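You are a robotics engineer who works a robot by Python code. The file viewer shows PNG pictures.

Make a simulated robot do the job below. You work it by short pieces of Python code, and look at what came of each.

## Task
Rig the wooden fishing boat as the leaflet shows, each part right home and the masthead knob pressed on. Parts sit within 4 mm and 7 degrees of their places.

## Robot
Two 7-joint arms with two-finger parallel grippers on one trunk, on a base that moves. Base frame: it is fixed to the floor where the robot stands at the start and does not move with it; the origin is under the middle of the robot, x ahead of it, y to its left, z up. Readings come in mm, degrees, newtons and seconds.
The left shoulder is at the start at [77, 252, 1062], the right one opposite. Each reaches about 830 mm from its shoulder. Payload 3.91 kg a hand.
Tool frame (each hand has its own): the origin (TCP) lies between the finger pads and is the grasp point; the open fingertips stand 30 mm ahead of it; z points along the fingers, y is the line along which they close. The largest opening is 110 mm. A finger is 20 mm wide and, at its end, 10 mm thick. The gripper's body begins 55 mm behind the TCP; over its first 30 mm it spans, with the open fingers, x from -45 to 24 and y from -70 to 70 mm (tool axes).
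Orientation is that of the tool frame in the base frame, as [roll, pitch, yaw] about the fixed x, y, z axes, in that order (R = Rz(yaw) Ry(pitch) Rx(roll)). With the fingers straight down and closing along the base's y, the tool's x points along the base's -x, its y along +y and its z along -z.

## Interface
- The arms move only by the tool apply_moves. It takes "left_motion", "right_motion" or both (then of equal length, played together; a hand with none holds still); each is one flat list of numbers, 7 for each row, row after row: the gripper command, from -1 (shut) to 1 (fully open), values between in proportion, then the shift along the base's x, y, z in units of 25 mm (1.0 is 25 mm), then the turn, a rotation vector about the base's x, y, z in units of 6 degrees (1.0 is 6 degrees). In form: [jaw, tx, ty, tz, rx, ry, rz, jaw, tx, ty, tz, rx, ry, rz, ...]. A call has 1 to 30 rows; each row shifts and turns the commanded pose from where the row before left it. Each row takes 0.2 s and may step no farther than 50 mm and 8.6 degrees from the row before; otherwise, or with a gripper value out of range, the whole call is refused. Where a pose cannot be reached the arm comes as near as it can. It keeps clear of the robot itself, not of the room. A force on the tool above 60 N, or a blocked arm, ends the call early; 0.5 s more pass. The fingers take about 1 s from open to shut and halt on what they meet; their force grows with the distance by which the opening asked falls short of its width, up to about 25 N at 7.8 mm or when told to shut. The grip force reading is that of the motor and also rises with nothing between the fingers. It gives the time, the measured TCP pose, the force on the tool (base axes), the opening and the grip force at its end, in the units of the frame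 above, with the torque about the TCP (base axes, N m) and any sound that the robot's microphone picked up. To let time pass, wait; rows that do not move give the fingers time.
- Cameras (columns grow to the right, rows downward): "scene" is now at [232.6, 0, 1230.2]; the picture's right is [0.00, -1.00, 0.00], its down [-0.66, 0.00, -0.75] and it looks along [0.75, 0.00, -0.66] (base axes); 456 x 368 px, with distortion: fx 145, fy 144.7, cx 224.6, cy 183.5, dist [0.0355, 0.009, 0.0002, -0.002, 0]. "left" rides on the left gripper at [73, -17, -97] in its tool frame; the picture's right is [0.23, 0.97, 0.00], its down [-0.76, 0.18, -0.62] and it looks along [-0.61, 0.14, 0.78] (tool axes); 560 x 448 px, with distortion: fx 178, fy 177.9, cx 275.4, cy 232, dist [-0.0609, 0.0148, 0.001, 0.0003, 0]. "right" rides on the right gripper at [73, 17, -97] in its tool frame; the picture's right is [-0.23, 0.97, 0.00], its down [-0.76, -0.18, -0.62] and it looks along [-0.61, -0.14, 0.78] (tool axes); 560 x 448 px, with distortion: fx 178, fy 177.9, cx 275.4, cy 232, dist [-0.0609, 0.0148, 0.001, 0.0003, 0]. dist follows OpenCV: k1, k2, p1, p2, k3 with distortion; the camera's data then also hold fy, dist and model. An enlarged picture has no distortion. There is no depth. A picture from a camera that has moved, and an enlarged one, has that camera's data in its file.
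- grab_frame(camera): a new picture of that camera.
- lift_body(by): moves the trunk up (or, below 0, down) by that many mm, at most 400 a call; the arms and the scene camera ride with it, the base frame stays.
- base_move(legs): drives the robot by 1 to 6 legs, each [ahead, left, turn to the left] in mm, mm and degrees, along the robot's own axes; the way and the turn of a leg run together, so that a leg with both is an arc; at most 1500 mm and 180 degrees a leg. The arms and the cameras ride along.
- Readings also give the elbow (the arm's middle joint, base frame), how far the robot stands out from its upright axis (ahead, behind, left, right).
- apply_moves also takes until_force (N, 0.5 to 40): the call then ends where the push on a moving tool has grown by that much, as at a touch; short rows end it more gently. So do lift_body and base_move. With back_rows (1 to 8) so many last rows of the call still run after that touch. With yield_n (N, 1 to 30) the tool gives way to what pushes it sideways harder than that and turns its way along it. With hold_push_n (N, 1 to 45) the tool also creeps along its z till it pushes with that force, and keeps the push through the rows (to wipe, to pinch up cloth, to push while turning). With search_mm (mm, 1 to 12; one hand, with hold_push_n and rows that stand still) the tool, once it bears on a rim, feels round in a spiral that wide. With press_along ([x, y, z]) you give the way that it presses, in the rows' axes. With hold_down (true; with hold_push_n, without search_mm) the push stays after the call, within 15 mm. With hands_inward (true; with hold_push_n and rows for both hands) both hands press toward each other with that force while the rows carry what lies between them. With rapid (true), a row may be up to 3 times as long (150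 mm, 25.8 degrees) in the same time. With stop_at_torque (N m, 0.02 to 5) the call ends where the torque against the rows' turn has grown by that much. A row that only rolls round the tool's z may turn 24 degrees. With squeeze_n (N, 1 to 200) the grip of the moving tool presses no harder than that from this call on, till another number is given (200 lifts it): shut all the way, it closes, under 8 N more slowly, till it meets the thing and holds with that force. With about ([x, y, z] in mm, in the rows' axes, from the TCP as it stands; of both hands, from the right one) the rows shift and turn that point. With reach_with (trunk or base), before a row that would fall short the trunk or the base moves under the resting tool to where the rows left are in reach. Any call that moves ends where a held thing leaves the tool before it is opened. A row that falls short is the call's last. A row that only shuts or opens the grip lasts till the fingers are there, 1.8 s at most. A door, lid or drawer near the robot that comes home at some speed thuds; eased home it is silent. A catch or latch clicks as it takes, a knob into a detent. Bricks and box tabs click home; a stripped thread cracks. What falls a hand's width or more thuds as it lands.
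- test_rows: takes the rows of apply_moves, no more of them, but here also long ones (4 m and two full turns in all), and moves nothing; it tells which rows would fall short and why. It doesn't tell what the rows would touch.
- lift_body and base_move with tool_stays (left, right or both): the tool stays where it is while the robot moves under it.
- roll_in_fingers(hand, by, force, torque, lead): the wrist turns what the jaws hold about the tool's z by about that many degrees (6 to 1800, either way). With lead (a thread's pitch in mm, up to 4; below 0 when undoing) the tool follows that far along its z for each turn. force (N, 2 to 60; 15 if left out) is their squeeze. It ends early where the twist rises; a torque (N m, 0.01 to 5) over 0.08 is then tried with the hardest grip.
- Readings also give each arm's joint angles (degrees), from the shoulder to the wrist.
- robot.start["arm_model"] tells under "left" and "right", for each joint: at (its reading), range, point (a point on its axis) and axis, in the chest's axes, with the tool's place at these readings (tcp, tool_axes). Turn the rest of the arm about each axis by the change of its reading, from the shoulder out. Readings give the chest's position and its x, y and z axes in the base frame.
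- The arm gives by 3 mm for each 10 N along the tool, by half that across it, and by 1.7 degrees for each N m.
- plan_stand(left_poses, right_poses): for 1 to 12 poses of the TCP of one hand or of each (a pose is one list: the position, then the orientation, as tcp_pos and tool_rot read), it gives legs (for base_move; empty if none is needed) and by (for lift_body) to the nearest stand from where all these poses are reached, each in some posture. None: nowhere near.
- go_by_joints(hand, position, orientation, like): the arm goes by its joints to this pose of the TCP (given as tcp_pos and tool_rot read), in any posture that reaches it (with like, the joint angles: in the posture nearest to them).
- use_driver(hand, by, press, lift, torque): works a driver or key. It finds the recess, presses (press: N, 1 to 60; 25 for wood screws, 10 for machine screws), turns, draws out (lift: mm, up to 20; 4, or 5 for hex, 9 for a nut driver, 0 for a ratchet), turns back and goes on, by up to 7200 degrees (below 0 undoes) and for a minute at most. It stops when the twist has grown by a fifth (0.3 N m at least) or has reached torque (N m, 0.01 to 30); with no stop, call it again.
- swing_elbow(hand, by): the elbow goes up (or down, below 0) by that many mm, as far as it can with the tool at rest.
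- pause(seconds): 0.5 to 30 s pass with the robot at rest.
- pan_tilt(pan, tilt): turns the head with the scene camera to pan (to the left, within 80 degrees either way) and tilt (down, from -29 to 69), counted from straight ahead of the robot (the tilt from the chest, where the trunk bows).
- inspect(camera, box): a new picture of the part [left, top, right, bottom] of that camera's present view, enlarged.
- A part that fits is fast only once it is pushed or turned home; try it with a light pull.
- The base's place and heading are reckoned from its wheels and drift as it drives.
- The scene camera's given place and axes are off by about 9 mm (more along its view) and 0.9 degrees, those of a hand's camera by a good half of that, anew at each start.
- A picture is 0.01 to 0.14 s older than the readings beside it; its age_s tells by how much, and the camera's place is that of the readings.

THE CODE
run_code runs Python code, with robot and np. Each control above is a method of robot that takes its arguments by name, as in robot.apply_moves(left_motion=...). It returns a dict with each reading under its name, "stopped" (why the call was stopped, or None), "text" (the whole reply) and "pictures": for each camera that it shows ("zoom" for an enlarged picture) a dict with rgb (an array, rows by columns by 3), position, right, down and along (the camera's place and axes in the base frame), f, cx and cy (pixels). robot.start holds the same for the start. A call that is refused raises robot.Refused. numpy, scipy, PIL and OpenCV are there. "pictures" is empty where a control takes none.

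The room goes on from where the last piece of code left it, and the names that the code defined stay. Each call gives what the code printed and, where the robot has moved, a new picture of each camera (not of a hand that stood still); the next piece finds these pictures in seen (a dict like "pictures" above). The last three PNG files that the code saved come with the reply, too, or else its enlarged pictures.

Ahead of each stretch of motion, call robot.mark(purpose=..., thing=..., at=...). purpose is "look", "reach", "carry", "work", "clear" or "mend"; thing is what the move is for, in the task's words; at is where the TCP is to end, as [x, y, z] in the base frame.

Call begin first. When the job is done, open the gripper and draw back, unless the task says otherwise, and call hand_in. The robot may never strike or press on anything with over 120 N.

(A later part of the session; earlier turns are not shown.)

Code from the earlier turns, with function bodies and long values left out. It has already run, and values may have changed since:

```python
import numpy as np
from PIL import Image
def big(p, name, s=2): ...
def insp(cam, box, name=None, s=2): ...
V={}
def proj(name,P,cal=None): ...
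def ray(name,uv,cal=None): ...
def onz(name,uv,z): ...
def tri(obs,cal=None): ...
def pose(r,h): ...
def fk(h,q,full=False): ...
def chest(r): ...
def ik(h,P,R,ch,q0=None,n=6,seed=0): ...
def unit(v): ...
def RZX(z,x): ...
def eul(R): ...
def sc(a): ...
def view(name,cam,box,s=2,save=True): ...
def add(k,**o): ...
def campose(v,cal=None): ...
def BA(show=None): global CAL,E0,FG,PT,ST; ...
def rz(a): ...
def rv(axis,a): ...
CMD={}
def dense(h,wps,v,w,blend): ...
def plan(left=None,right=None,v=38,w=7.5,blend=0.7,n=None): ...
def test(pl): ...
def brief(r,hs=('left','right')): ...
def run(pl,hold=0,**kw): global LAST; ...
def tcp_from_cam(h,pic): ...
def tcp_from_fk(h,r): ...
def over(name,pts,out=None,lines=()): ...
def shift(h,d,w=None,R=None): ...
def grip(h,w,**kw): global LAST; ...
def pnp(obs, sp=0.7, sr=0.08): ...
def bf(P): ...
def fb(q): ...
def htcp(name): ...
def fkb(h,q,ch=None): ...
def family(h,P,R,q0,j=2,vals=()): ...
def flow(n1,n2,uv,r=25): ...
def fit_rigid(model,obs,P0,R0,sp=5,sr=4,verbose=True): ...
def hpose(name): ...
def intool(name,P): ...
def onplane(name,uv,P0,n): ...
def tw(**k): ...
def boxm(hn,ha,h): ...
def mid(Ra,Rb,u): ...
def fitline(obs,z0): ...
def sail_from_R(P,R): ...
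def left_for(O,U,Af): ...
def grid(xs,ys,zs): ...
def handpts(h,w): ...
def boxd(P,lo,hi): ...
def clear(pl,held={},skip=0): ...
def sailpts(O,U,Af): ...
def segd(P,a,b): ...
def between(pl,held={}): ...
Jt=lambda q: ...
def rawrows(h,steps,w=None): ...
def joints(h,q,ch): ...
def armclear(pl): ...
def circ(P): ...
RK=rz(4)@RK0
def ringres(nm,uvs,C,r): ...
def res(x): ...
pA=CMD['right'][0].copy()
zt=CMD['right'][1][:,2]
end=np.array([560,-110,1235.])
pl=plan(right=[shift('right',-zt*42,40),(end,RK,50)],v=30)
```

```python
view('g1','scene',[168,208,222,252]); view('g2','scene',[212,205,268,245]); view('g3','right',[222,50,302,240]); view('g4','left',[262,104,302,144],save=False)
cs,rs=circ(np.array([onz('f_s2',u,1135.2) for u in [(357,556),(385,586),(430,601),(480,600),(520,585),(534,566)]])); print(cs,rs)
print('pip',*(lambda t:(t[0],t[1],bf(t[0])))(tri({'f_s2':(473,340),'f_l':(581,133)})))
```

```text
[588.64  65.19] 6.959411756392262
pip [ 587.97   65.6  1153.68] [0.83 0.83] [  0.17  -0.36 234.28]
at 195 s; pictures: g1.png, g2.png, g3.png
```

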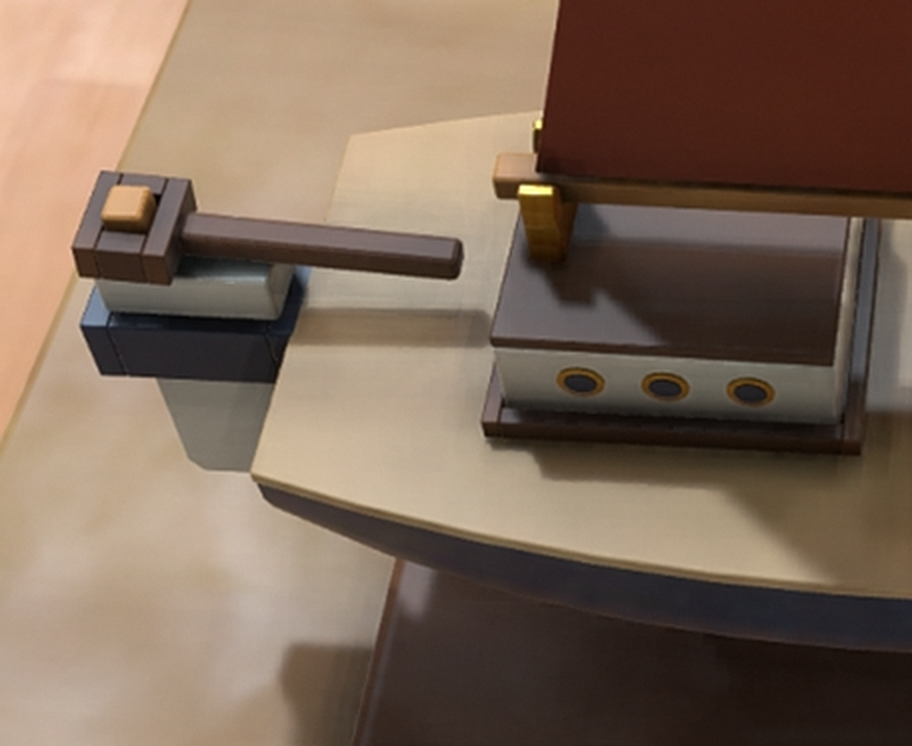

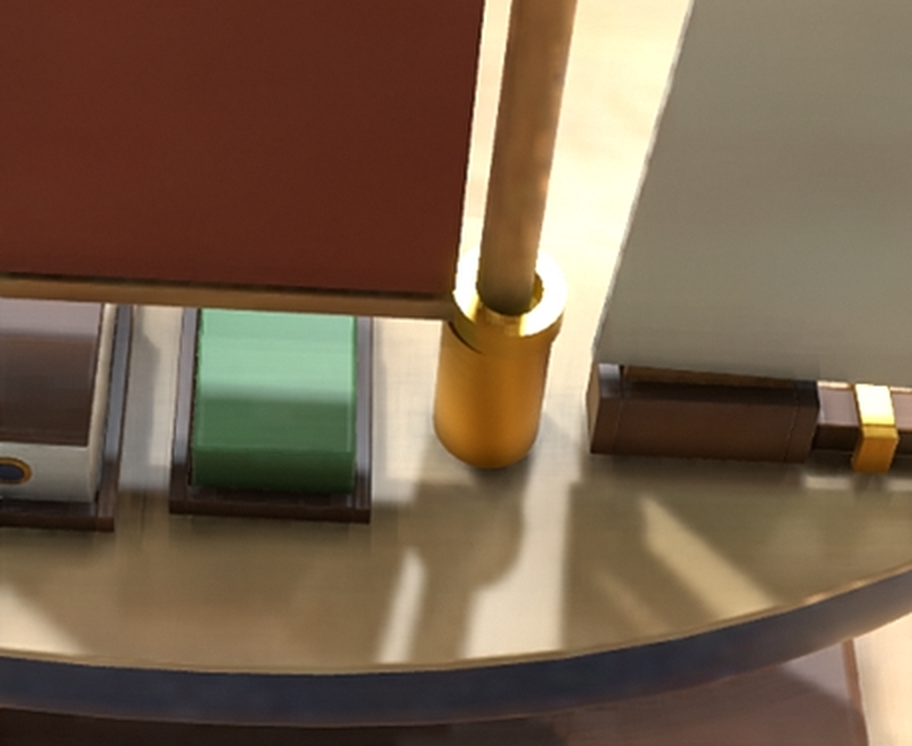

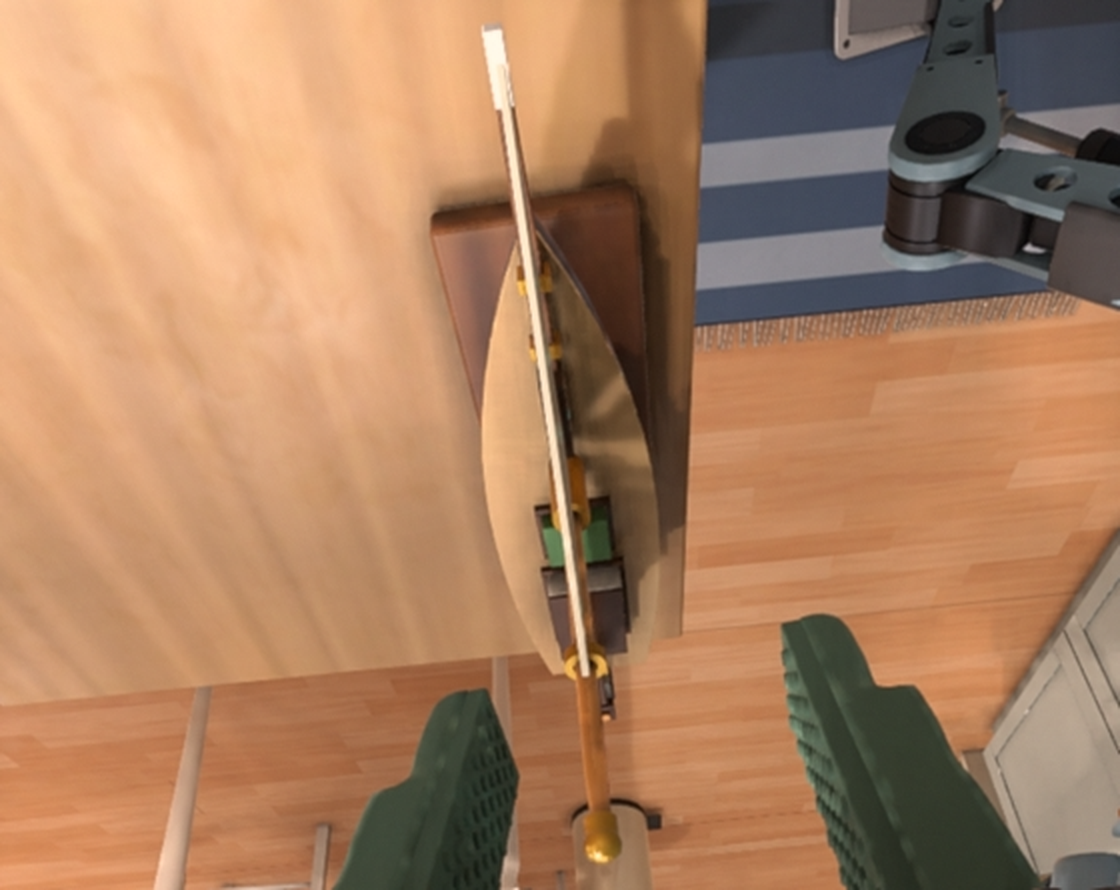

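Request:
hand_in()

```text
Handed in.
```

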